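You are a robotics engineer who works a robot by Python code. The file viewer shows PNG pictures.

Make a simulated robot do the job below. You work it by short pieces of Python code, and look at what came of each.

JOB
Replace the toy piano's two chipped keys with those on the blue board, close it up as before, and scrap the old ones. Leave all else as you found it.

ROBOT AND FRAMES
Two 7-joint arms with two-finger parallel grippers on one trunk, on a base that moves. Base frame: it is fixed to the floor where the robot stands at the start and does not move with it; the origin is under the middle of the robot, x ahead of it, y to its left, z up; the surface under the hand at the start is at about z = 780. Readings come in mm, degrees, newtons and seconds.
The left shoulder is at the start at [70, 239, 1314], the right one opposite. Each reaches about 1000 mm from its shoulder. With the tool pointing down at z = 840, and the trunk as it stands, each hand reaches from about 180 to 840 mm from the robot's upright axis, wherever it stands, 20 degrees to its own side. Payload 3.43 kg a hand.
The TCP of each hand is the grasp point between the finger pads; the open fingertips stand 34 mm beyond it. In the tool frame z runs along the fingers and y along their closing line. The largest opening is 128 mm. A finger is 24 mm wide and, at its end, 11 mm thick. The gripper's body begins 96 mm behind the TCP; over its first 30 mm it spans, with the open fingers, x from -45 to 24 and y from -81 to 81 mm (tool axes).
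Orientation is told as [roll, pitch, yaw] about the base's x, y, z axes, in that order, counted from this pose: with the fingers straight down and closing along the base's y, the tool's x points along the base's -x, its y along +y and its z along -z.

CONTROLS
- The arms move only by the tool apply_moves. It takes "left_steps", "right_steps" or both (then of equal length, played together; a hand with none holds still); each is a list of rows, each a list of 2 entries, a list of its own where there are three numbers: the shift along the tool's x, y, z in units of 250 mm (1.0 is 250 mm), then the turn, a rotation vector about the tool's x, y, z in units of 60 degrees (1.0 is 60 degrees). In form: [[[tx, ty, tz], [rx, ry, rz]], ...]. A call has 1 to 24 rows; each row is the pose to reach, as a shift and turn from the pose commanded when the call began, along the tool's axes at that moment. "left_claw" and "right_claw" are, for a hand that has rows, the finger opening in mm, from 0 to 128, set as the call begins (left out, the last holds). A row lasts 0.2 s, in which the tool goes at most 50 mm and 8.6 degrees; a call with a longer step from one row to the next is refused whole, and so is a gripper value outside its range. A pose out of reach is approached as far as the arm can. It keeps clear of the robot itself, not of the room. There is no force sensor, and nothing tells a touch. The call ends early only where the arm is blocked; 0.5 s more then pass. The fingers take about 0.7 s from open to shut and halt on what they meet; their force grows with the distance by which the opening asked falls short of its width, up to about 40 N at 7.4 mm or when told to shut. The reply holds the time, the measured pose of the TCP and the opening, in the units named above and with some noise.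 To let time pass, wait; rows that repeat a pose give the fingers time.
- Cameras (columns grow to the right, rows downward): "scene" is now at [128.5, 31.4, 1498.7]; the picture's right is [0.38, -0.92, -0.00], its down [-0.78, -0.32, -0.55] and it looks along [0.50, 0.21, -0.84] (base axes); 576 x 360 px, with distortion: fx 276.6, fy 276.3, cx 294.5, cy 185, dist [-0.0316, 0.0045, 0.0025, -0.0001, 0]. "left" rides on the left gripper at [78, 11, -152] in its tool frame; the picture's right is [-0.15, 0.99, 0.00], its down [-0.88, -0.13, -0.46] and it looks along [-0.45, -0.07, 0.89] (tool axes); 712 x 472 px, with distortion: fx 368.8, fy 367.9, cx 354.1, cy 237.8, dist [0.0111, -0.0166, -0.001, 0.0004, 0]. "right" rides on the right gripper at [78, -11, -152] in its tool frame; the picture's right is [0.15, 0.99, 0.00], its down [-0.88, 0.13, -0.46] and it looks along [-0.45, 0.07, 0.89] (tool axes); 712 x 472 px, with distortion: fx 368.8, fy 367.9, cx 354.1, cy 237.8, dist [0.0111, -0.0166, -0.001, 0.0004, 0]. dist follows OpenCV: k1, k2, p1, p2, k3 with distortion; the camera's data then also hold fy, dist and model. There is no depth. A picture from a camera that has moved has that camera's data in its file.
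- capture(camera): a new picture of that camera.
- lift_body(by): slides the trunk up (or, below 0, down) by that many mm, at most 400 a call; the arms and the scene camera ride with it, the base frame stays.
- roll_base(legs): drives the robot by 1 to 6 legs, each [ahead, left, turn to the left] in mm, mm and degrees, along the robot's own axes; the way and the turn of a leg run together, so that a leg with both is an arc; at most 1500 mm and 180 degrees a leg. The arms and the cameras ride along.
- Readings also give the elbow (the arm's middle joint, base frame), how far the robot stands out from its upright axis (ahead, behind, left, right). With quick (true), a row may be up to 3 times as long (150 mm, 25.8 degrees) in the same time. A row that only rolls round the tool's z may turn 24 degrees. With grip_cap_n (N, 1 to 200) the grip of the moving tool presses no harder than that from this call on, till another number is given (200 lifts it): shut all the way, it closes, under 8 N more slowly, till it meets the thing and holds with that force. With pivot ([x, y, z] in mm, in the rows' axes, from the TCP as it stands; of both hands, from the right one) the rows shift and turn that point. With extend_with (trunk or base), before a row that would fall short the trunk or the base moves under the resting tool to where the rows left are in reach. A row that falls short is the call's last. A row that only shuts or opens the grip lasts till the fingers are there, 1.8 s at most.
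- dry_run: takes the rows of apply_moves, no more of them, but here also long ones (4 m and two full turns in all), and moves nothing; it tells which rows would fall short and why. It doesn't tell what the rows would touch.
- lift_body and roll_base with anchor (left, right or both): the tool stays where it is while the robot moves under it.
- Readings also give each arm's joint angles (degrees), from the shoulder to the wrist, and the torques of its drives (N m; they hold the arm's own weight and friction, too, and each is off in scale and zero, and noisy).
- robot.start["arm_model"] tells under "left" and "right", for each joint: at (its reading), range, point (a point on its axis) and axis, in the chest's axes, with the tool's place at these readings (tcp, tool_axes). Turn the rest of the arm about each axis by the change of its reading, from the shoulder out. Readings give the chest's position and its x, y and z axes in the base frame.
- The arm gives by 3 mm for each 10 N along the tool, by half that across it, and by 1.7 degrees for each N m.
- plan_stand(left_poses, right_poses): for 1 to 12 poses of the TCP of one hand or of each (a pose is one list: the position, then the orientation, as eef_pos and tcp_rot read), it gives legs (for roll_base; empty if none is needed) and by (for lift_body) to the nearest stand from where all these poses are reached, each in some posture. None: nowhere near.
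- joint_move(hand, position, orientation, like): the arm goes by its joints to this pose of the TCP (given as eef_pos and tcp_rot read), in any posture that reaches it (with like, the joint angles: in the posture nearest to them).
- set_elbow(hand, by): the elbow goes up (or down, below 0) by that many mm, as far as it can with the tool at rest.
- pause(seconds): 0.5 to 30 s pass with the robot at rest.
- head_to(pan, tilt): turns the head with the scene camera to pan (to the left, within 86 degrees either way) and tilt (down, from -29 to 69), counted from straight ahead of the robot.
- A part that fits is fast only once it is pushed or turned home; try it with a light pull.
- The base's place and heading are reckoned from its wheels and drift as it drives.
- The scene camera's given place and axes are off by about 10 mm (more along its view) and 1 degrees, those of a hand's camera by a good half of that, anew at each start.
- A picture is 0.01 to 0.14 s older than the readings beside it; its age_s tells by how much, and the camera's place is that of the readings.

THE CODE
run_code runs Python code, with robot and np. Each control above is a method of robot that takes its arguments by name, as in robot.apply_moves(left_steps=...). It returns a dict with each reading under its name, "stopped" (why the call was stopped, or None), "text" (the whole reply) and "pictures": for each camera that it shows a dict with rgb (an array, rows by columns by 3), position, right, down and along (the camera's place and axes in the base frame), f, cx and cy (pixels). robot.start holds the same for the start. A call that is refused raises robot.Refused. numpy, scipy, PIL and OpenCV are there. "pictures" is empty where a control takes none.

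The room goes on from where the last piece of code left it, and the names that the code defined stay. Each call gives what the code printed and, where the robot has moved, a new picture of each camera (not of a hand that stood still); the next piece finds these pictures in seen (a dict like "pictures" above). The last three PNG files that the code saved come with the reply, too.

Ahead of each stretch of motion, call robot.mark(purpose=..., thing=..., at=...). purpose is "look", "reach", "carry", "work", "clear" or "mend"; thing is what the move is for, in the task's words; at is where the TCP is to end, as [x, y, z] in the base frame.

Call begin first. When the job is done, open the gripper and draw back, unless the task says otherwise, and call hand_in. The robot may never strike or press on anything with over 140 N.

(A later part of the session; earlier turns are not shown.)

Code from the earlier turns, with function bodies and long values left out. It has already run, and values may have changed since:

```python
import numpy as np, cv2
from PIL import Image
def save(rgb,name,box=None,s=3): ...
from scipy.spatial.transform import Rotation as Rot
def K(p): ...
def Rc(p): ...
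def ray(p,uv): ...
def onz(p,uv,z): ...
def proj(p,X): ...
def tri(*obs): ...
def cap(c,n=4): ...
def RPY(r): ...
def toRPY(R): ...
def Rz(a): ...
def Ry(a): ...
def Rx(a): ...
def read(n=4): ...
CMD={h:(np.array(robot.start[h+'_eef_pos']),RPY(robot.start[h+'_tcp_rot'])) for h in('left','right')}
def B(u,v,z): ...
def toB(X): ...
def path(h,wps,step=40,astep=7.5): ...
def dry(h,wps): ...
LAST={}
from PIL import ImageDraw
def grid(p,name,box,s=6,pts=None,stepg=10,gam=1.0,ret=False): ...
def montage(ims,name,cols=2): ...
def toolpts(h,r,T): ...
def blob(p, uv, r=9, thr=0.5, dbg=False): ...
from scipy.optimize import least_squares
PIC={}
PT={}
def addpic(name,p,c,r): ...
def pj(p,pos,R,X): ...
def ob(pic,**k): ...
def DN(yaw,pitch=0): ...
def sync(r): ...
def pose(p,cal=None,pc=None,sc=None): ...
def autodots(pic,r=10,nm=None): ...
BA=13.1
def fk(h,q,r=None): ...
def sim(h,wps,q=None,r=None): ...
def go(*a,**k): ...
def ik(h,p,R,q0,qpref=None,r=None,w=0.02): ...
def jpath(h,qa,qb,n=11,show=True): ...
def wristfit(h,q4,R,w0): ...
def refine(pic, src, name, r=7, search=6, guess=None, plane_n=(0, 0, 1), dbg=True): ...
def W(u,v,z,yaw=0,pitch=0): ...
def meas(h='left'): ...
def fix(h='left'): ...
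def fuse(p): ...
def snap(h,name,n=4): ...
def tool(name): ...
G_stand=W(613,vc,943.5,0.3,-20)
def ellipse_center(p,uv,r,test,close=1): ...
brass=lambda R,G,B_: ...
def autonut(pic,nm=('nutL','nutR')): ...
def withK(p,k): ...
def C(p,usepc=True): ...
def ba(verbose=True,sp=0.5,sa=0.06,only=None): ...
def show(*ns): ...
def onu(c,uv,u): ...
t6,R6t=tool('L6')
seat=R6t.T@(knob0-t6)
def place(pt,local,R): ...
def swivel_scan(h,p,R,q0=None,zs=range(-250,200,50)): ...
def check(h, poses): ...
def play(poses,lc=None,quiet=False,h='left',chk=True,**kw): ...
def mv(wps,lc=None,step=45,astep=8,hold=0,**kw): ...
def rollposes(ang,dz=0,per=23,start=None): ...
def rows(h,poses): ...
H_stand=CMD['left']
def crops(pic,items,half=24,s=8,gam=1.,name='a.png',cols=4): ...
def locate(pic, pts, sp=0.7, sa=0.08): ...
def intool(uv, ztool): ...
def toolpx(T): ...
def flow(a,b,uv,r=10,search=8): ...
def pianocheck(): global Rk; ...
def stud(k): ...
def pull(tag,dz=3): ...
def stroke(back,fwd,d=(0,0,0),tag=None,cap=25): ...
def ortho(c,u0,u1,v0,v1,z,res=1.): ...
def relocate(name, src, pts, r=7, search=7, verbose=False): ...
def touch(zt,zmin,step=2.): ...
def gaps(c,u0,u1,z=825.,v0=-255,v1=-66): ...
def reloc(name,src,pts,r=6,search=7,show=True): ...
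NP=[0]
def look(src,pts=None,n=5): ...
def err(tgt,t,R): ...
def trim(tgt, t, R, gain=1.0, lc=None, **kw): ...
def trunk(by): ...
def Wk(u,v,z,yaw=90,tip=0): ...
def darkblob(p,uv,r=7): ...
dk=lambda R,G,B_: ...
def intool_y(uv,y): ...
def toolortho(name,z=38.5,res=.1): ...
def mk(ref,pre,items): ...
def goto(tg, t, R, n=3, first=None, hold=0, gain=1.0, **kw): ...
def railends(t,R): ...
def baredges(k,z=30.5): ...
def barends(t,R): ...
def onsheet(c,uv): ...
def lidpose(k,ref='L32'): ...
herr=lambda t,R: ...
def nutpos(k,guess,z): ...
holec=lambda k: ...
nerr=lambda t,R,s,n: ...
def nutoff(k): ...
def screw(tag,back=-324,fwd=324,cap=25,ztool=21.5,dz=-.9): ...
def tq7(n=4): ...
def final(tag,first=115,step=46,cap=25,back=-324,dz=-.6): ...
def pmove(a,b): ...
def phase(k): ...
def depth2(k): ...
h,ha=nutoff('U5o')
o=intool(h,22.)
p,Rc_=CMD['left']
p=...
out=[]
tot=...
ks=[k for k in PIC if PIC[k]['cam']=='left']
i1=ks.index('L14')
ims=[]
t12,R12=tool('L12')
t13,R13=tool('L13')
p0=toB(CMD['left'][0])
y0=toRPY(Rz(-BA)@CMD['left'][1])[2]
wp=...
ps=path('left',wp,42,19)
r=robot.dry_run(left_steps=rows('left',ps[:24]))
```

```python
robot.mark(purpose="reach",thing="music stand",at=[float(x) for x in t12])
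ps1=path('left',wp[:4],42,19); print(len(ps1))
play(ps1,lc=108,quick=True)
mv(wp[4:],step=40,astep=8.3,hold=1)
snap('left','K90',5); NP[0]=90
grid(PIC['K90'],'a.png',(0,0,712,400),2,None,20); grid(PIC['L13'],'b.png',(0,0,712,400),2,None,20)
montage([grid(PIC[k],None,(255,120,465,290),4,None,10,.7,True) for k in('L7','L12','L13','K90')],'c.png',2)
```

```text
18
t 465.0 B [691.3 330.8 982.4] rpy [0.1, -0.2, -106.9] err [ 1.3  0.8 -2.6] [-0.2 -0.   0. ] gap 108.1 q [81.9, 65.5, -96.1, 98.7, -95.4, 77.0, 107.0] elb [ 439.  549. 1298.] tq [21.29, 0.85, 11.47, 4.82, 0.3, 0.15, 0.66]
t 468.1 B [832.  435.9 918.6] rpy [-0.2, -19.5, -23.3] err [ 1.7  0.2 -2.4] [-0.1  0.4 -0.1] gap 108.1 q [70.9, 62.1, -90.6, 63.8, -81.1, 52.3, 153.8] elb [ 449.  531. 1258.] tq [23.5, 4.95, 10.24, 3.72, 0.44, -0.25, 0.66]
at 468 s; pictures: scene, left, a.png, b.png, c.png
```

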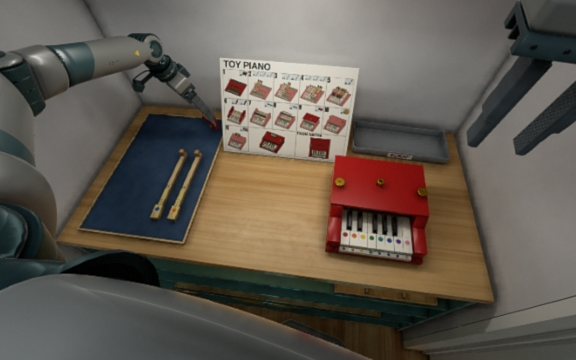

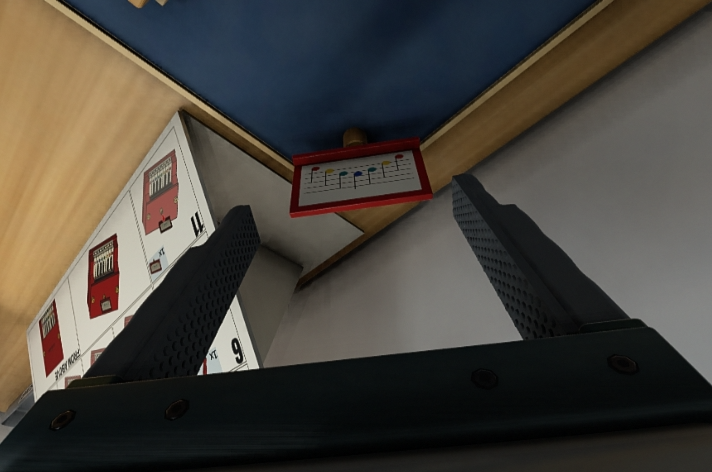

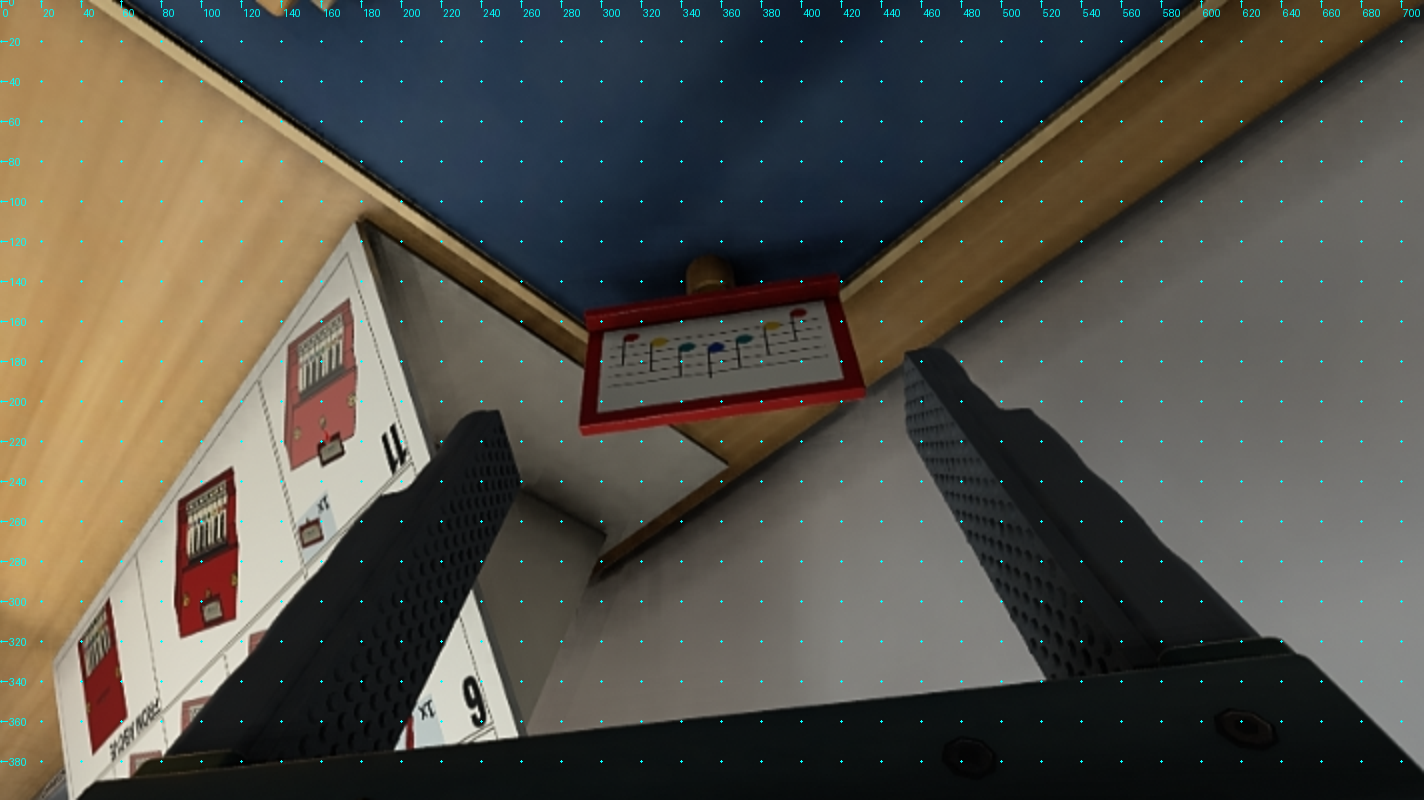

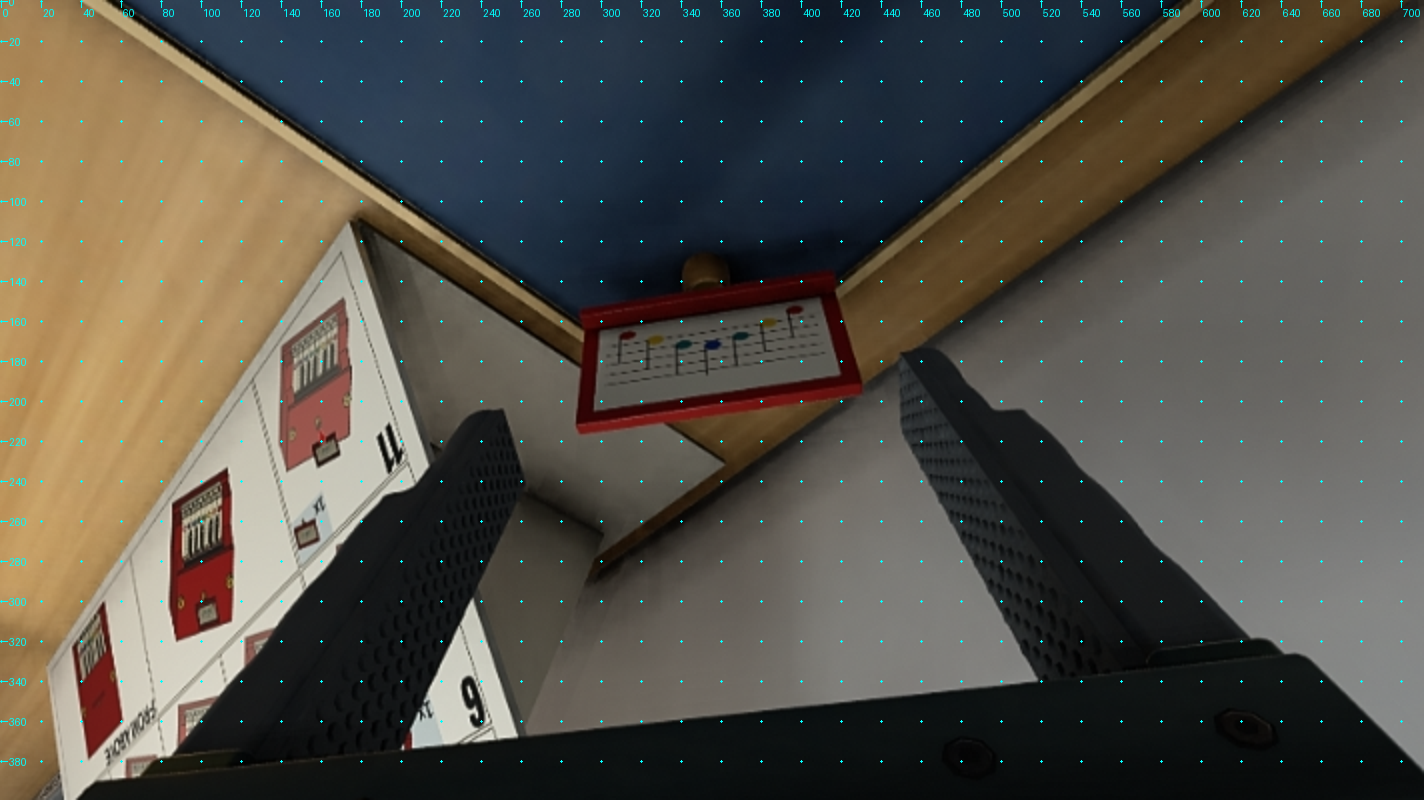

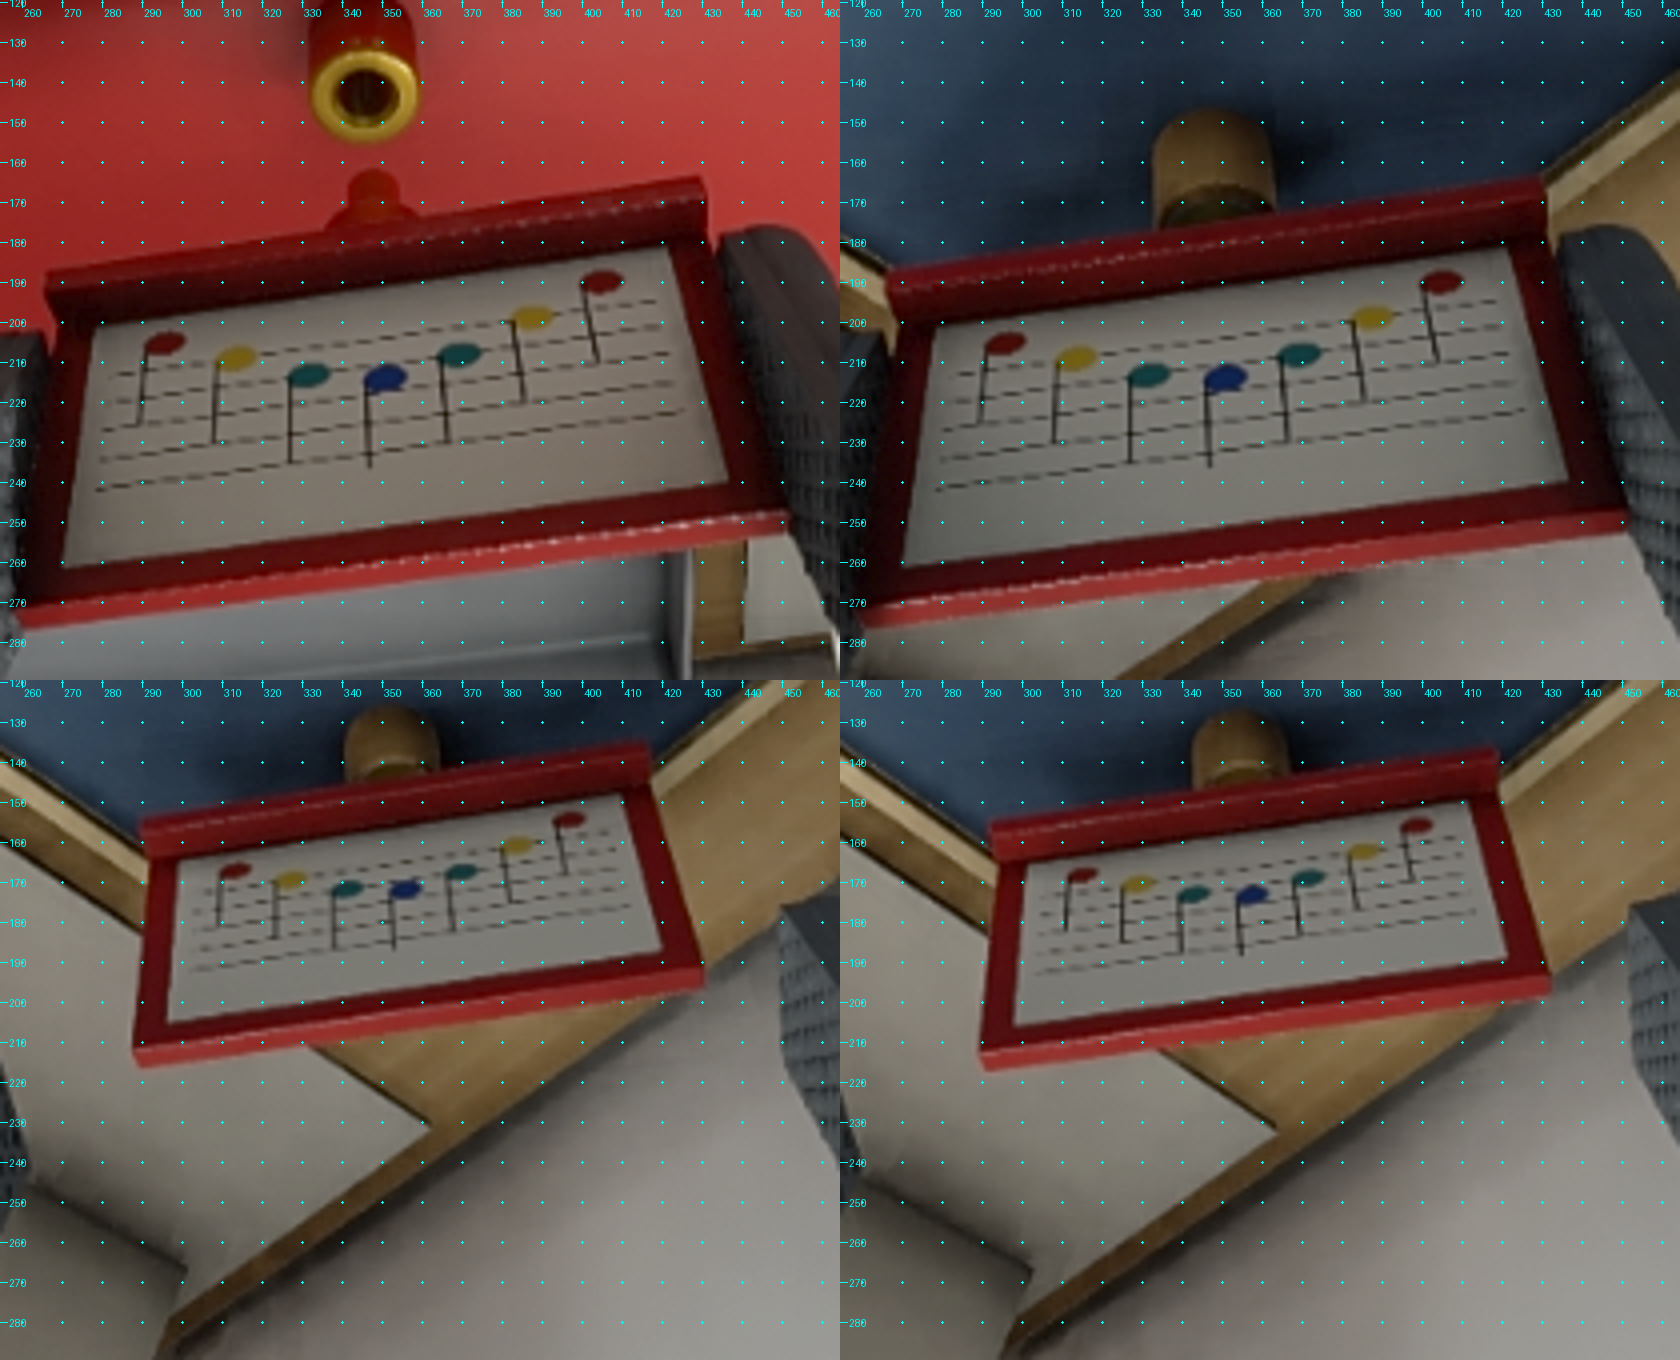

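```python
t6,R6=tool('L6'); c6=C('L6')
nrm=np.cross(PT['pTL']-PT['pBL'],PT['pTR']-PT['pTL']); nrm/=np.linalg.norm(nrm); print(toB(nrm))
SUV=np.array([(277.5,200),(421.3,181.7),(436,239.5),(270,261.5),(295.5,205),(313.5,209),(331.5,213),(350.5,214),(369.5,208),(387.5,198.5),(404.7,190)])
def onpl(c,uv,P,n): o,d=ray(c,np.array(uv,float)); return o+d*((P-o)@n)/(d@n)
SM=np.array([R6.T@(onpl(c6,uv,PT['pTL'],nrm)-t6) for uv in SUV]); print(np.array([toB(t6+R6@m) for m in SM]).round(1))
def standpose(k,x0,it=2,show=True):
    # pose (in the tool frame of picture k) of the first grip's tool frame, by matching the printed face
    x=np.array(x0,float); A=PIC['L7']['rgb'].astype(np.float32); I=PIC[k]['rgb'].astype(np.float32)
    nt=R6.T@nrm; e1=np.cross(nt,[0,0,1.]); e1/=np.linalg.norm(e1); e2=np.cross(nt,e1)
    tf=lambda x,P:P@Rot.from_rotvec(np.radians(x[:3])).as_matrix().T+x[3:]
    for _ in range(it):
        uv=[]
        for m,u0 in zip(SM,SUV):
            Pb=toolpx(tf(x,np.array([m,m+e1,m+e2]))); Pa=toolpx(np.array([m,m+e1,m+e2])); Am=(Pa[1:]-Pa[0]).T@np.linalg.inv((Pb[1:]-Pb[0]).T)
            s=6;r=5;se=6;g=np.arange(-r*s,r*s+1)/s;gx,gy=np.meshgrid(g,g)
            T=cv2.remap(A,(u0[0]+Am[0,0]*gx+Am[0,1]*gy).astype(np.float32),(u0[1]+Am[1,0]*gx+Am[1,1]*gy).astype(np.float32),cv2.INTER_CUBIC)
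            g=np.arange(-(r+se)*s,(r+se)*s+1)/s;gx,gy=np.meshgrid(g,g); J=cv2.remap(I,(Pb[0][0]+gx).astype(np.float32),(Pb[0][1]+gy).astype(np.float32),cv2.INTER_CUBIC)
            _,mx,_,loc=cv2.minMaxLoc(cv2.matchTemplate(J,T,cv2.TM_CCOEFF_NORMED)); uv.append(Pb[0]+np.array(loc)/s-se)
        uv=np.array(uv); so=least_squares(lambda x:(toolpx(tf(x,SM))-uv).ravel(),x,loss='soft_l1',f_scale=.4); x=so.x
    if show: print(k,'stand in tool',x.round(2),'rms',np.sqrt(np.mean(so.fun**2)).round(2))
    return Rot.from_rotvec(np.radians(x[:3])).as_matrix(),x[3:],x
for k in('L6','L12'): standpose(k,np.zeros(6))
t,R=tool('K90'); x0=np.r_[0,0,0,R13.T@(t12-t13)+[0,2,0]]; print(x0)
standpose('L13',x0,3); Rs,ts,xs_=standpose('K90',x0,3)
G_s2=(t+R@ts,R@Rs); print(toB(G_s2[0]).round(1),toRPY(Rz(-BA)@G_s2[1]).round(2),'seat',toB(G_s2[0]+G_s2[1]@seat).round(1))
```

```text
[ 0.99954849 -0.00404019 -0.02977411]
[[ 614.1 -200.9  905.6]
 [ 614.5 -122.7  907.2]
 [ 615.7 -122.8  947.4]
 [ 615.4 -200.8  947.8]
 [ 614.3 -190.5  911.5]
 [ 614.5 -180.6  916.5]
 [ 614.7 -171.   921.2]
 [ 614.8 -161.3  923.8]
 [ 614.8 -151.4  921.4]
 [ 614.7 -141.6  916.3]
 [ 614.6 -132.1  911.7]]
L6 stand in tool [-0.01  0.01 -0.02 -0.09  0.01  0.11] rms 0.04
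L12 stand in tool [-0.   -0.41 -0.02  0.05  0.    0.18] rms 0.06
[ 0.          0.          0.         -0.64942273  4.5210838  64.70642968]
L13 stand in tool [ 0.54 -0.55 -0.1   0.36  2.82 67.14] rms 0.13
K90 stand in tool [-4.00e-02 -7.10e-01  7.00e-02 -8.10e-01  3.53e+00  6.75e+01] rms 0.15
[852.  424.4 855.5] [ -0.17 -20.22 -36.55] seat [858.6 419.6 802.2]
at 468 s; pictures: none, as the robot has not moved
```

```python
p,Rc_=CMD['left']; dR=G_s2[1]@R.T; off=G_s2[0]-t; lat=off-R[:,2]*(off@R[:,2])
ps=[(p+lat+(off-lat)*f,dR@Rc_) for f in(.3,.62,.88,1.)]
play(ps)
snap('left','K91',4); Rs,ts,xs_=standpose('K91',np.zeros(6),3)
```

```text
t 470.3 B [852.2 424.9 854.9] rpy [-0.3, -20.4, -23.4] err [ 1.2  0.4 -2.7] [-0.3  0.2 -0.2] gap 108.1 q [64.9, 54.5, -88.6, 51.1, -76.8, 48.5, 145.9] elb [ 476.  491. 1216.] tq [24.88, 6.93, 8.89, 3.58, 0.32, -0.4, 0.66]
K91 stand in tool [-0.12  0.25  0.18  0.02 -0.95  0.83] rms 0.08
at 470 s; pictures: scene, left
```

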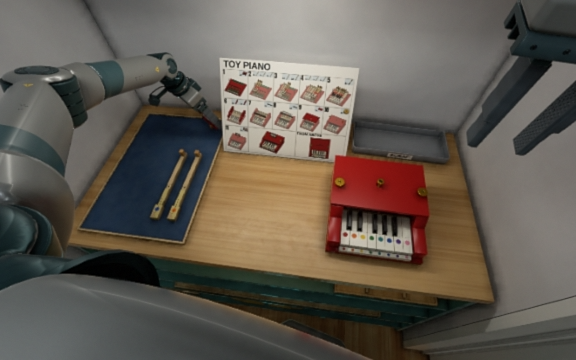

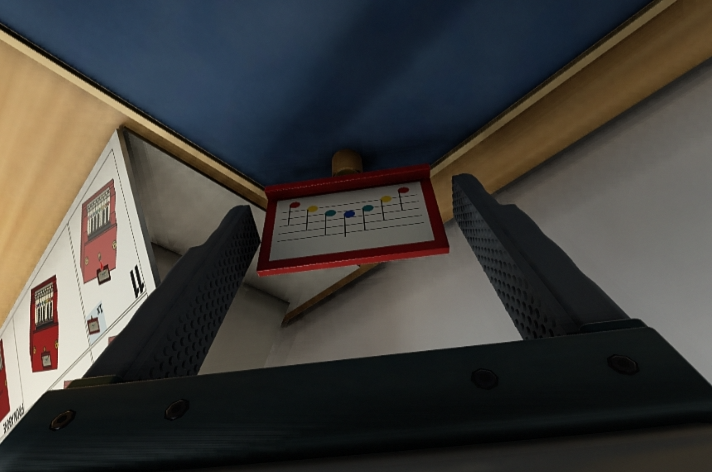

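```python
p,Rc_=CMD['left']
play([(p+Rc_@np.array([0,-.8,.4]),Rc_)],lc=0,grip_cap_n=15,chk=False)
if LAST['left_finger_gap']>92: play([CMD['left']],lc=0)
snap('left','K92',4); standpose('K92',np.zeros(6),3)
robot.mark(purpose="carry",thing="music stand",at=[float(x) for x in G_stand[0]])
trunk(32)
snap('left','K93',4); Rs,ts,xs_=standpose('K93',np.zeros(6),3)
save(PIC['K93']['rgb'],'a.png',None,2)
wp=[W(825,432,935,320,-19),W(750,410,985,285,-10),W(690,310,1000,225,-5),W(650,130,1005,130,-5),W(620,-70,1005,45,-12),W(612.6,-161.3,985,0,-19.9)]
sim('left',wp)
```

```text
t 472.5 B [851.8 423.9 856.2] rpy [-0.2, -20.6, -23.5] err [ 1.2  0.1 -1.1] [-0.3  0.  -0.2] gap 89.6 q [64.8, 54.7, -88.5, 51.6, -77.0, 48.0, 146.1] elb [ 475.  491. 1218.] tq [25.16, 7.53, 8.64, 3.75, 0.51, -0.29, 0.74]
K92 stand in tool [-0.04  0.72 -0.03 -0.6  -0.02  0.8 ] rms 0.09
trunk 32 t 473.7 stopped None chest dz 28.9 B [851.5 424.7 886.5] tq [25.18, 7.43, 8.82, 3.87, 0.44, -0.22, 0.69] travel [-844.0, 96.0]
K93 stand in tool [ 0.01  0.56 -0.01 -0.55  0.    0.78] rms 0.08
left elbow v extreme 552.0 worst swivel 554.0 miss 0.0 dist 706.0 q end [  88.    7. -112.   96. -115.   74.  -69.]
at 474 s; pictures: scene, right, left, a.png
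```

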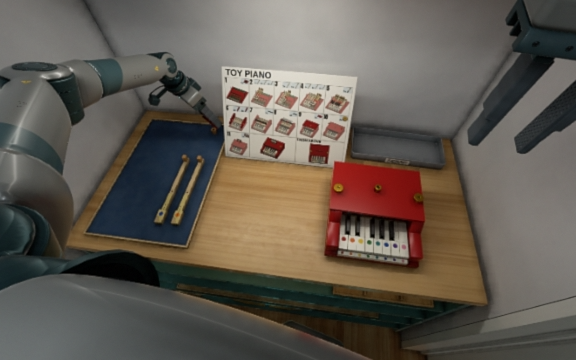

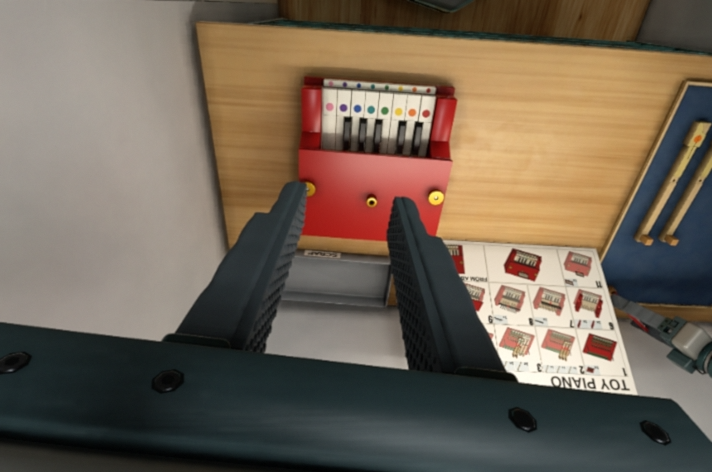

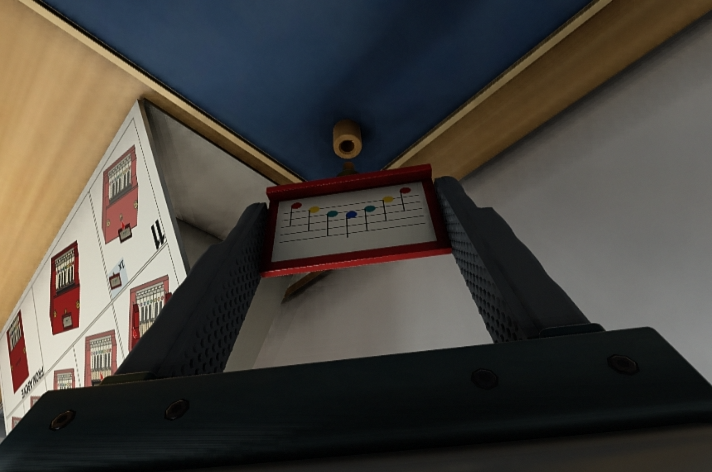

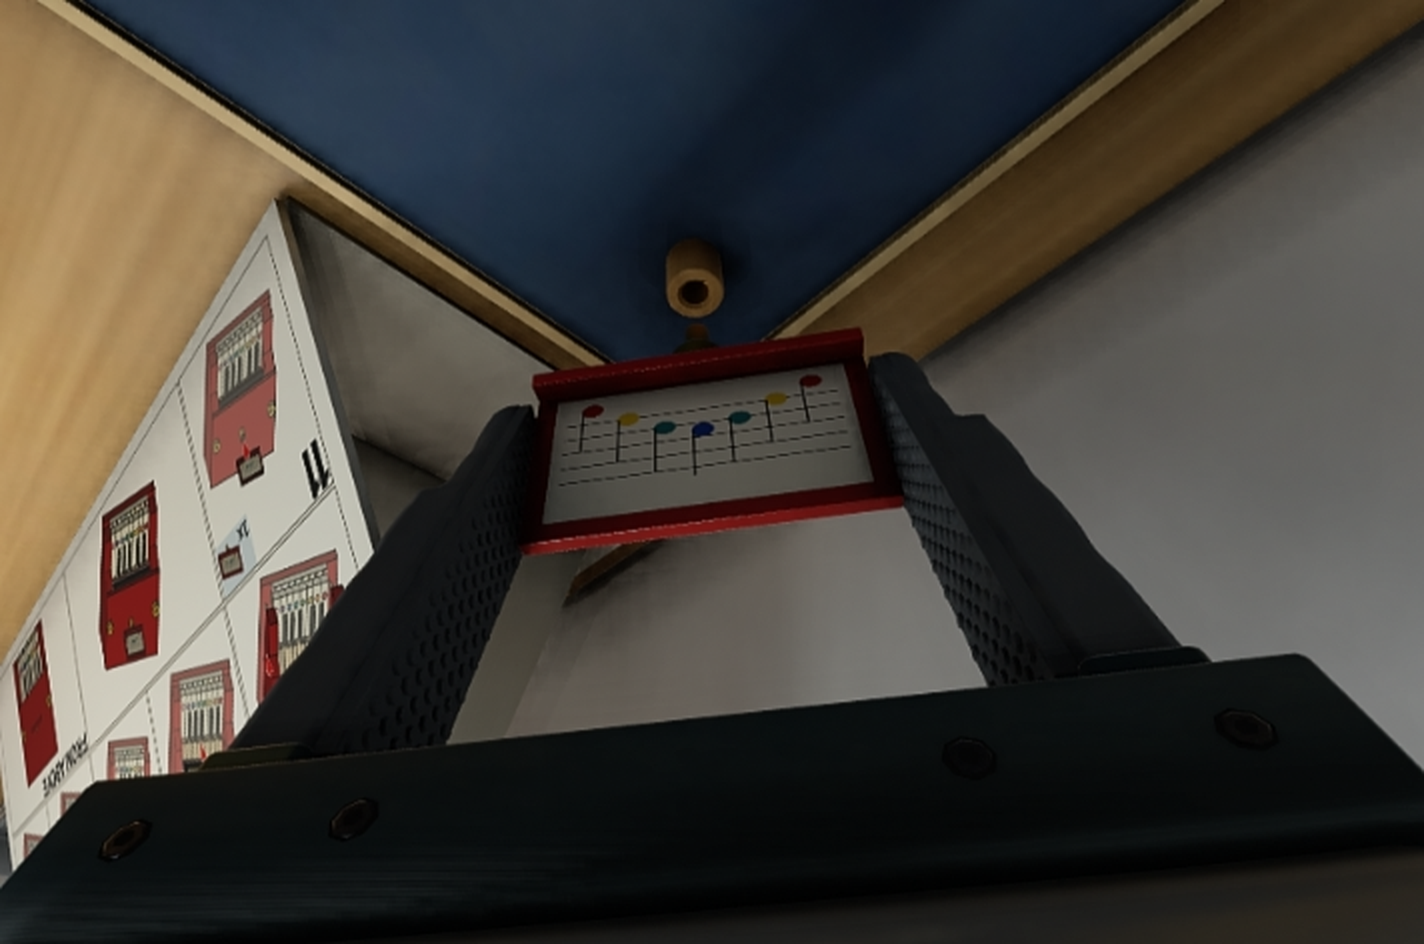

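```python
wp=[W(825,432,935,320,-19),W(750,410,985,280,-8),W(690,310,1000,220,0),W(650,130,1005,125,0),W(622,-60,1005,40,-8),W(612.6,-161.3,985,0,-19.9)]
ps=path('left',wp[:5],40,14); print(len(ps))
play(ps,quick=True)
mv(wp[5:],step=30,hold=1)
snap('left','K94',5); NP[0]=94; Rs,ts,xs_=standpose('K94',np.zeros(6),3)
grid(PIC['K94'],'a.png',(0,0,712,400),2,None,20); grid(PIC['L7'],'b.png',(0,0,712,400),2,None,20)
```

```text
24
t 479.9 B [ 620.8  -59.7 1004. ] rpy [0.1, -7.9, 52.8] err [-1.2  0.3 -1. ] [-0.   0.1 -0.3] gap 89.6 q [87.7, 19.5, -106.1, 100.0, -101.1, 79.4, -44.2] elb [ 586.  245. 1335.] tq [29.19, -2.15, 11.17, 4.07, 0.11, 0.2, 0.6]
t 482.5 B [ 612.4 -159.9  984.4] rpy [-0.1, -19.7, 13.1] err [-0.2  1.4 -0.6] [-0.1  0.2 -0. ] gap 89.6 q [88.1, 6.8, -112.0, 97.5, -115.1, 74.4, -68.4] elb [ 576.  151. 1337.] tq [28.0, -3.18, 10.98, 4.14, -0.05, 0.23, 0.69]
K94 stand in tool [ 0.04  0.67  0.02 -0.49 -0.    0.79] rms 0.07
at 483 s; pictures: scene, left, a.png, b.png
```

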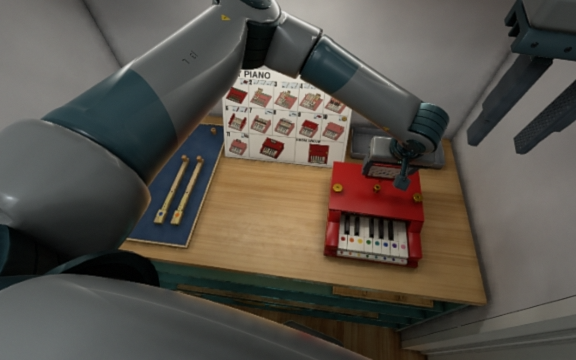

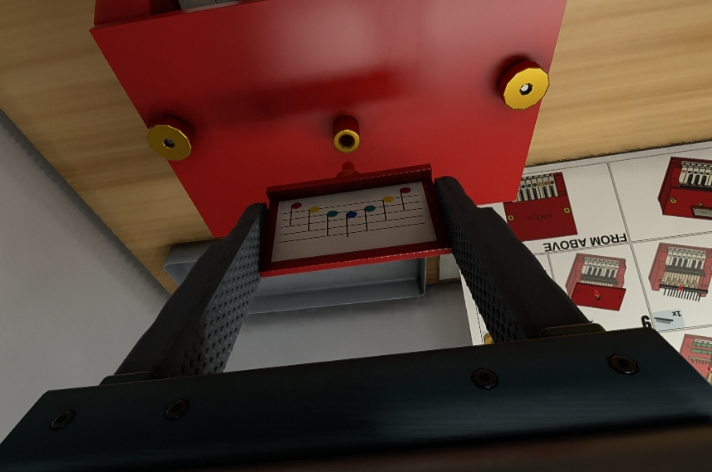

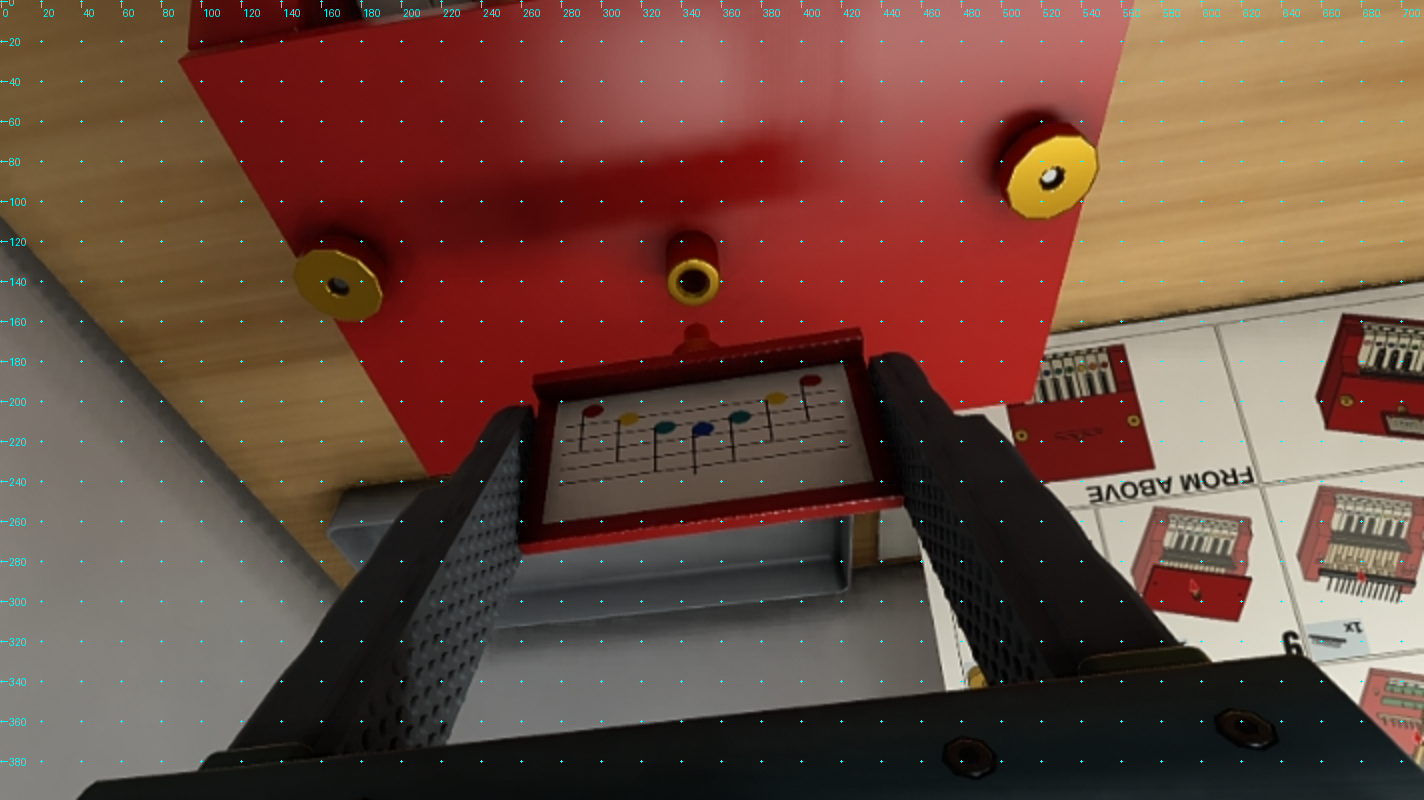

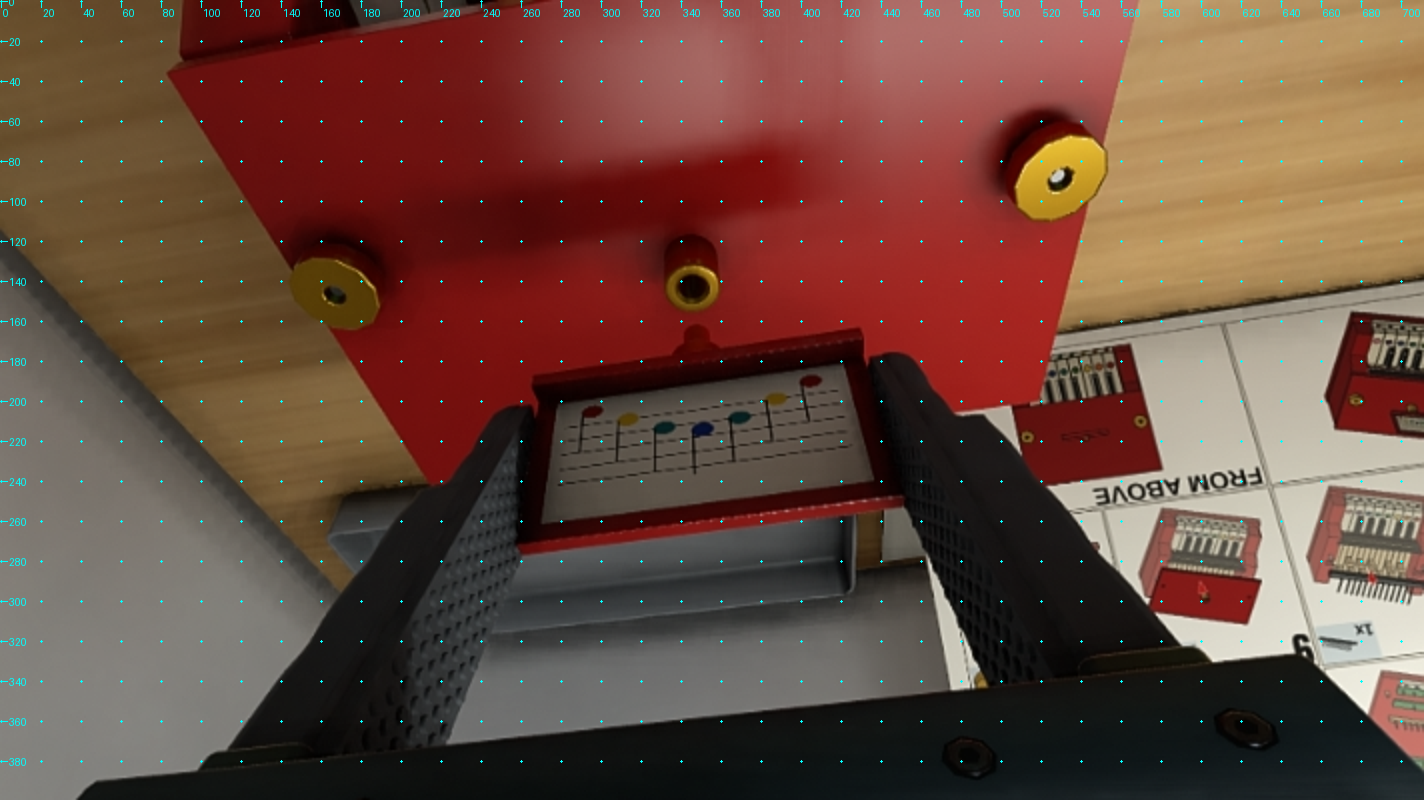

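```python
ring=lambda k,uv:ellipse_center(PIC[k],uv,18,brass)[0]
k7=ring('L7',(345.5,143)); print(k7)
WF=mk('L7','w',[(k7[0],k7[1],892.5),(167,146.5,888),(529.5,88,888),(83.5,35.5,874),(519.5,197,874)])
c=C('L7')
for i,uv in enumerate([(564.5,171.5),(569.5,210),(513,218),(580.5,234),(611,161),(634,242),(675.5,155)]):
    k='ws%d'%i; PT[k]=onsheet(c,uv); ob('L7',**{k:uv}); WF.append(k)
t6,R6=reloc('L6',['L7'],WF[1:],r=6); print('seat then',toB(t6+R6@seat).round(2),'knob',toB(PT['w0']).round(2))
def pegerr(name):
    t,R=tool(name); Rs,ts,_=standpose(name,np.zeros(6),2,False); c=C(name)
    kn=onz(c,ring(name,proj(c,PT['w0'])),892.5); tv,Rv=t+R@ts,R@Rs
    return kn,tv,Rv
t,R=reloc('K94',['L7'],WF,r=6)
kn,tv,Rv=pegerr('K94'); print('knob now',toB(kn).round(2),'seat now',toB(tv+Rv@seat).round(2),toRPY(Rz(-BA)@Rv).round(2))
seat0=t6+R6@seat; seatT=seat0+(kn-PT['w0'])
```

```text
[346.07603571 143.11819048]
L6 10 pts rms 0.18 bad ['w4'] pc [ 0.04 -0.09  0.    0.34  0.54  0.24] tool [ 612.5  -161.3   943.13] [ -0.09 -19.75  -0.13]
seat then [ 620.2  -161.22  889.82] knob [ 617.59 -161.18  892.5 ]
K94 12 pts rms 0.22 bad ['w3', 'ws2'] pc [ 0.05  0.   -0.29 -0.35 -1.8   0.03] tool [ 611.79 -160.72  984.6 ] [ -0.1  -19.66   0.33]
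knob now [ 617.64 -160.82  892.5 ] seat now [ 619.43 -160.6   930.68] [ -0.1  -18.97   0.28]
at 483 s; pictures: none, as the robot has not moved
```

```python
seatT_=R6.T@(PT['w0']-t6); tipT=R6.T@(PT['w0']-[0,0,12]-t6); print(seatT_,toolpx(tipT),toolpx(seatT_))
def stgt(kn,Rs,ts,dz):
    tv=t6+(kn-PT['w0'])+[0,0,dz]; Rt=R6@Rs.T; return (tv-Rt@ts,Rt)
def perr(name):
    kn_,tv,Rv=pegerr(name); return toB(tv+Rv@tipT-KN).round(2),np.degrees(Rot.from_matrix(Rz(-BA)@Rv@R6.T@Rz(BA)).as_rotvec()).round(2),toB(kn_-KN).round(2)
KN=kn.copy()
print(perr('K94'))
tg=stgt(KN,Rs,ts,18)
goto(tg,t,R,2,gain=.8,quiet=True)
name,t,R=look(['L7','L6'],WF[1:]); print(perr(name))
grid(PIC[name],'a.png',(310,125,390,205),10,[toolpx(Rs@tipT+ts),proj(C(name),KN)],10,.7)
```

```text
[12.31911836  0.21739017 49.37640361] [348.11056681 166.66964721] [348.83440477 179.43053648]
(array([-0.95,  0.25, 28.9 ]), array([-0.01,  0.79,  0.41]), array([0., 0., 0.]))
K95 11 pts rms 0.3 bad ['w1', 'w3', 'ws2'] pc [ 0.17  0.01 -0.39  0.23 -1.27 -0.11] tool [ 612.38 -159.95  961.73] [  0.08 -20.53  -0.22]
(array([0.66, 1.17, 6.17]), array([ 0.19, -0.2 ,  0.05]), array([1.74, 6.51, 0.  ]))
at 484 s; pictures: scene, left, a.png
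```

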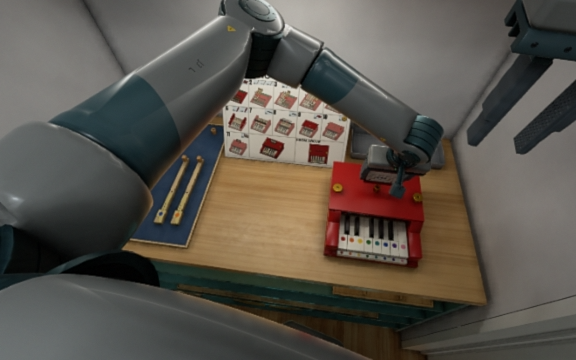

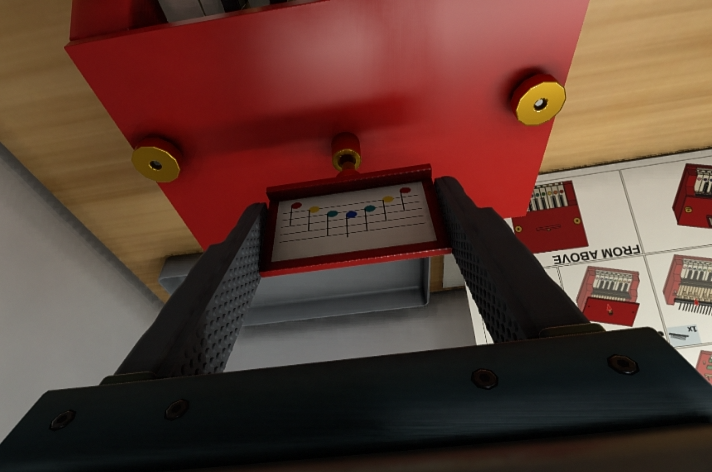

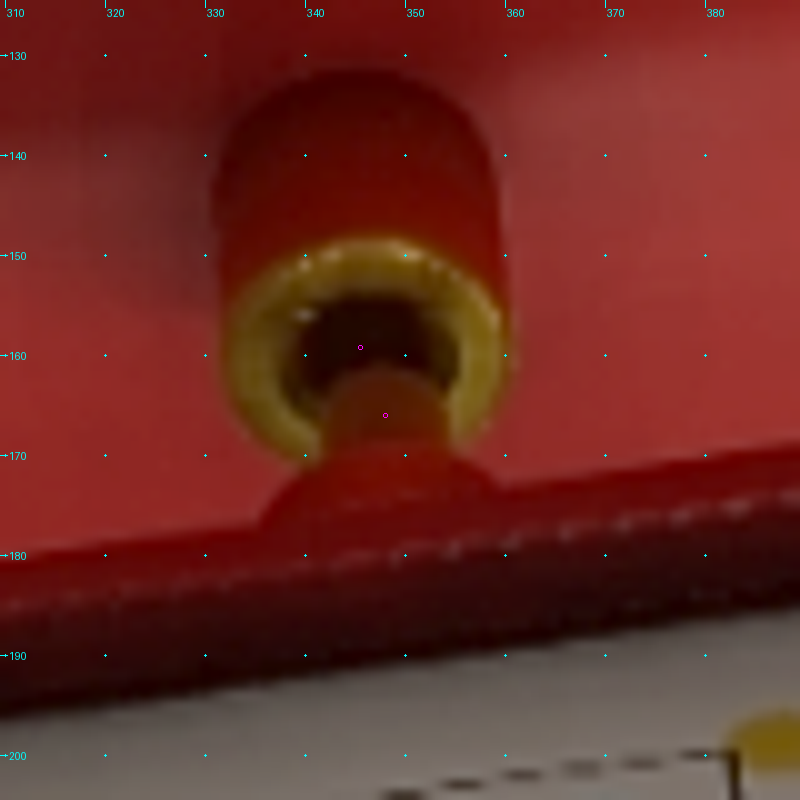

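```python
T0=np.array(LAST['left_joint torques'])
p,Rc_=CMD['left']
play([(p+B(-.2,-.6,-2),Rc_)],quiet=True,chk=False)
trunk(-10)
name,t,R=look(['L6','L7'],WF[1:]); print(perr(name)[:2],(np.array(LAST['left_joint torques'])-T0).round(1)); standpose(name,np.zeros(6))
montage([grid(PIC[k],None,(310,125,390,205),8,None,10,.7,True) for k in('L6',name)],'a.png',2)
```

```text
trunk -10 t 485.0 stopped None chest dz -5.1 B [ 611.6 -160.1  949.1] tq [28.64, -3.23, 9.74, 3.84, -0.12, 0.42, 0.62] travel [-834.0, 106.0]
K96 10 pts rms 0.28 bad ['w3', 'w4'] pc [ 0.11 -0.02 -0.26  0.58 -1.56  0.6 ] tool [ 612.43 -160.61  949.71] [  0.11 -20.4   -0.3 ]
(array([ 0.64,  0.49, -5.98]), array([ 0.16, -0.05, -0.1 ])) [ 0.2  0.1 -1.3 -0.1 -0.   0.2  0. ]
K96 stand in tool [ 0.02  0.6  -0.01 -0.46 -0.01  0.76] rms 0.09
at 485 s; pictures: scene, right, left, a.png
```

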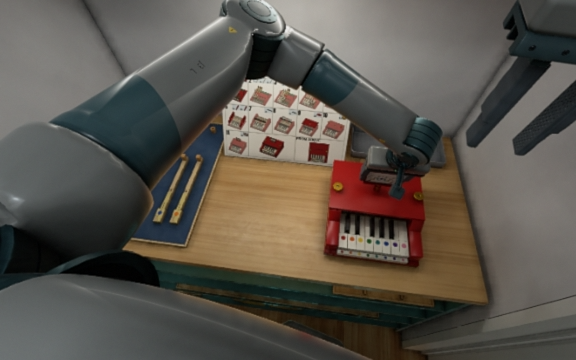

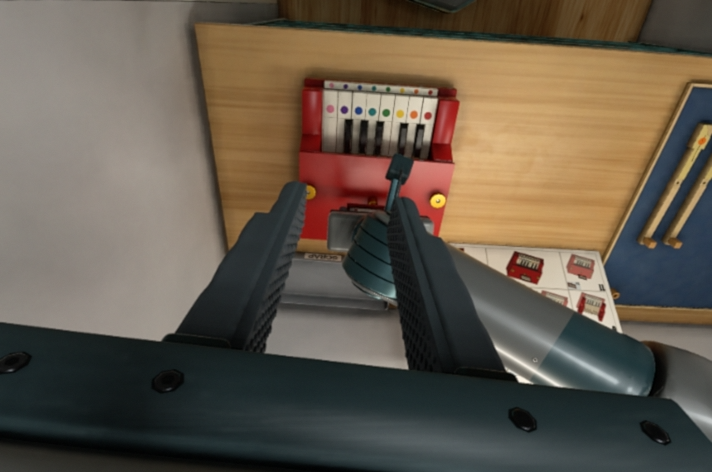

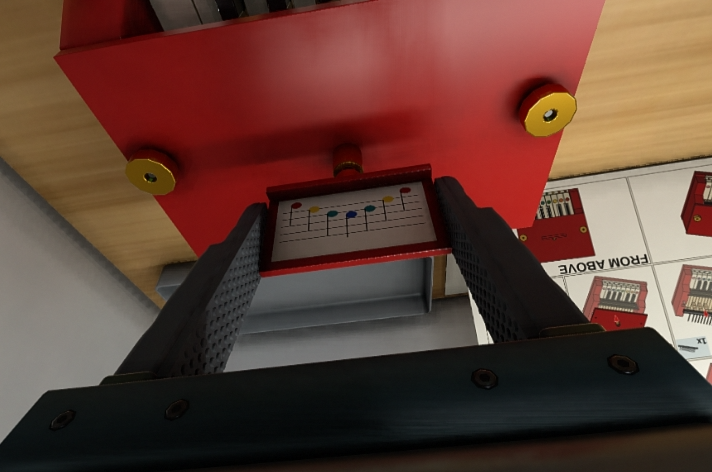

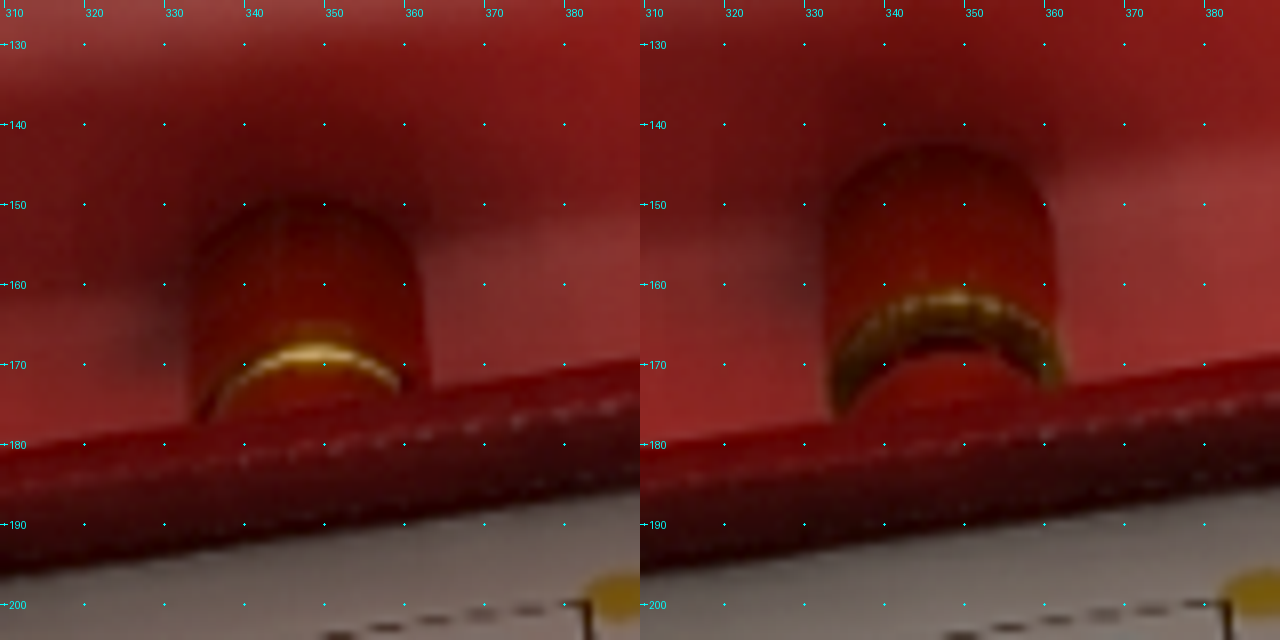

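```python
trunk(-8)
name,t,R=look(['L6','L7'],WF[1:]); print(perr(name)[:2],(np.array(LAST['left_joint torques'])-T0).round(1)); standpose(name,np.zeros(6))
montage([grid(PIC[k],None,(310,125,390,205),8,None,10,.7,True) for k in('L6',name)],'a.png',2)
```

```text
trunk -8 t 485.9 stopped None chest dz -9.2 B [ 612.2 -159.9  942.7] tq [26.22, -2.7, 8.57, 3.55, -0.01, 0.14, 0.55] travel [-826.0, 114.0]
K97 10 pts rms 0.32 bad ['w3', 'w4'] pc [ 0.17 -0.03 -0.29  0.4  -0.68  0.82] tool [ 612.37 -160.48  943.78] [ -0.09 -20.52  -0.21]
(array([  0.55,   0.42, -11.7 ]), array([-0.04,  0.01, -0.14])) [-2.2  0.6 -2.5 -0.4  0.1 -0.1 -0. ]
K97 stand in tool [ 0.06  0.78  0.04 -0.58  0.01  0.59] rms 0.06
at 486 s; pictures: scene, right, left, a.png
```

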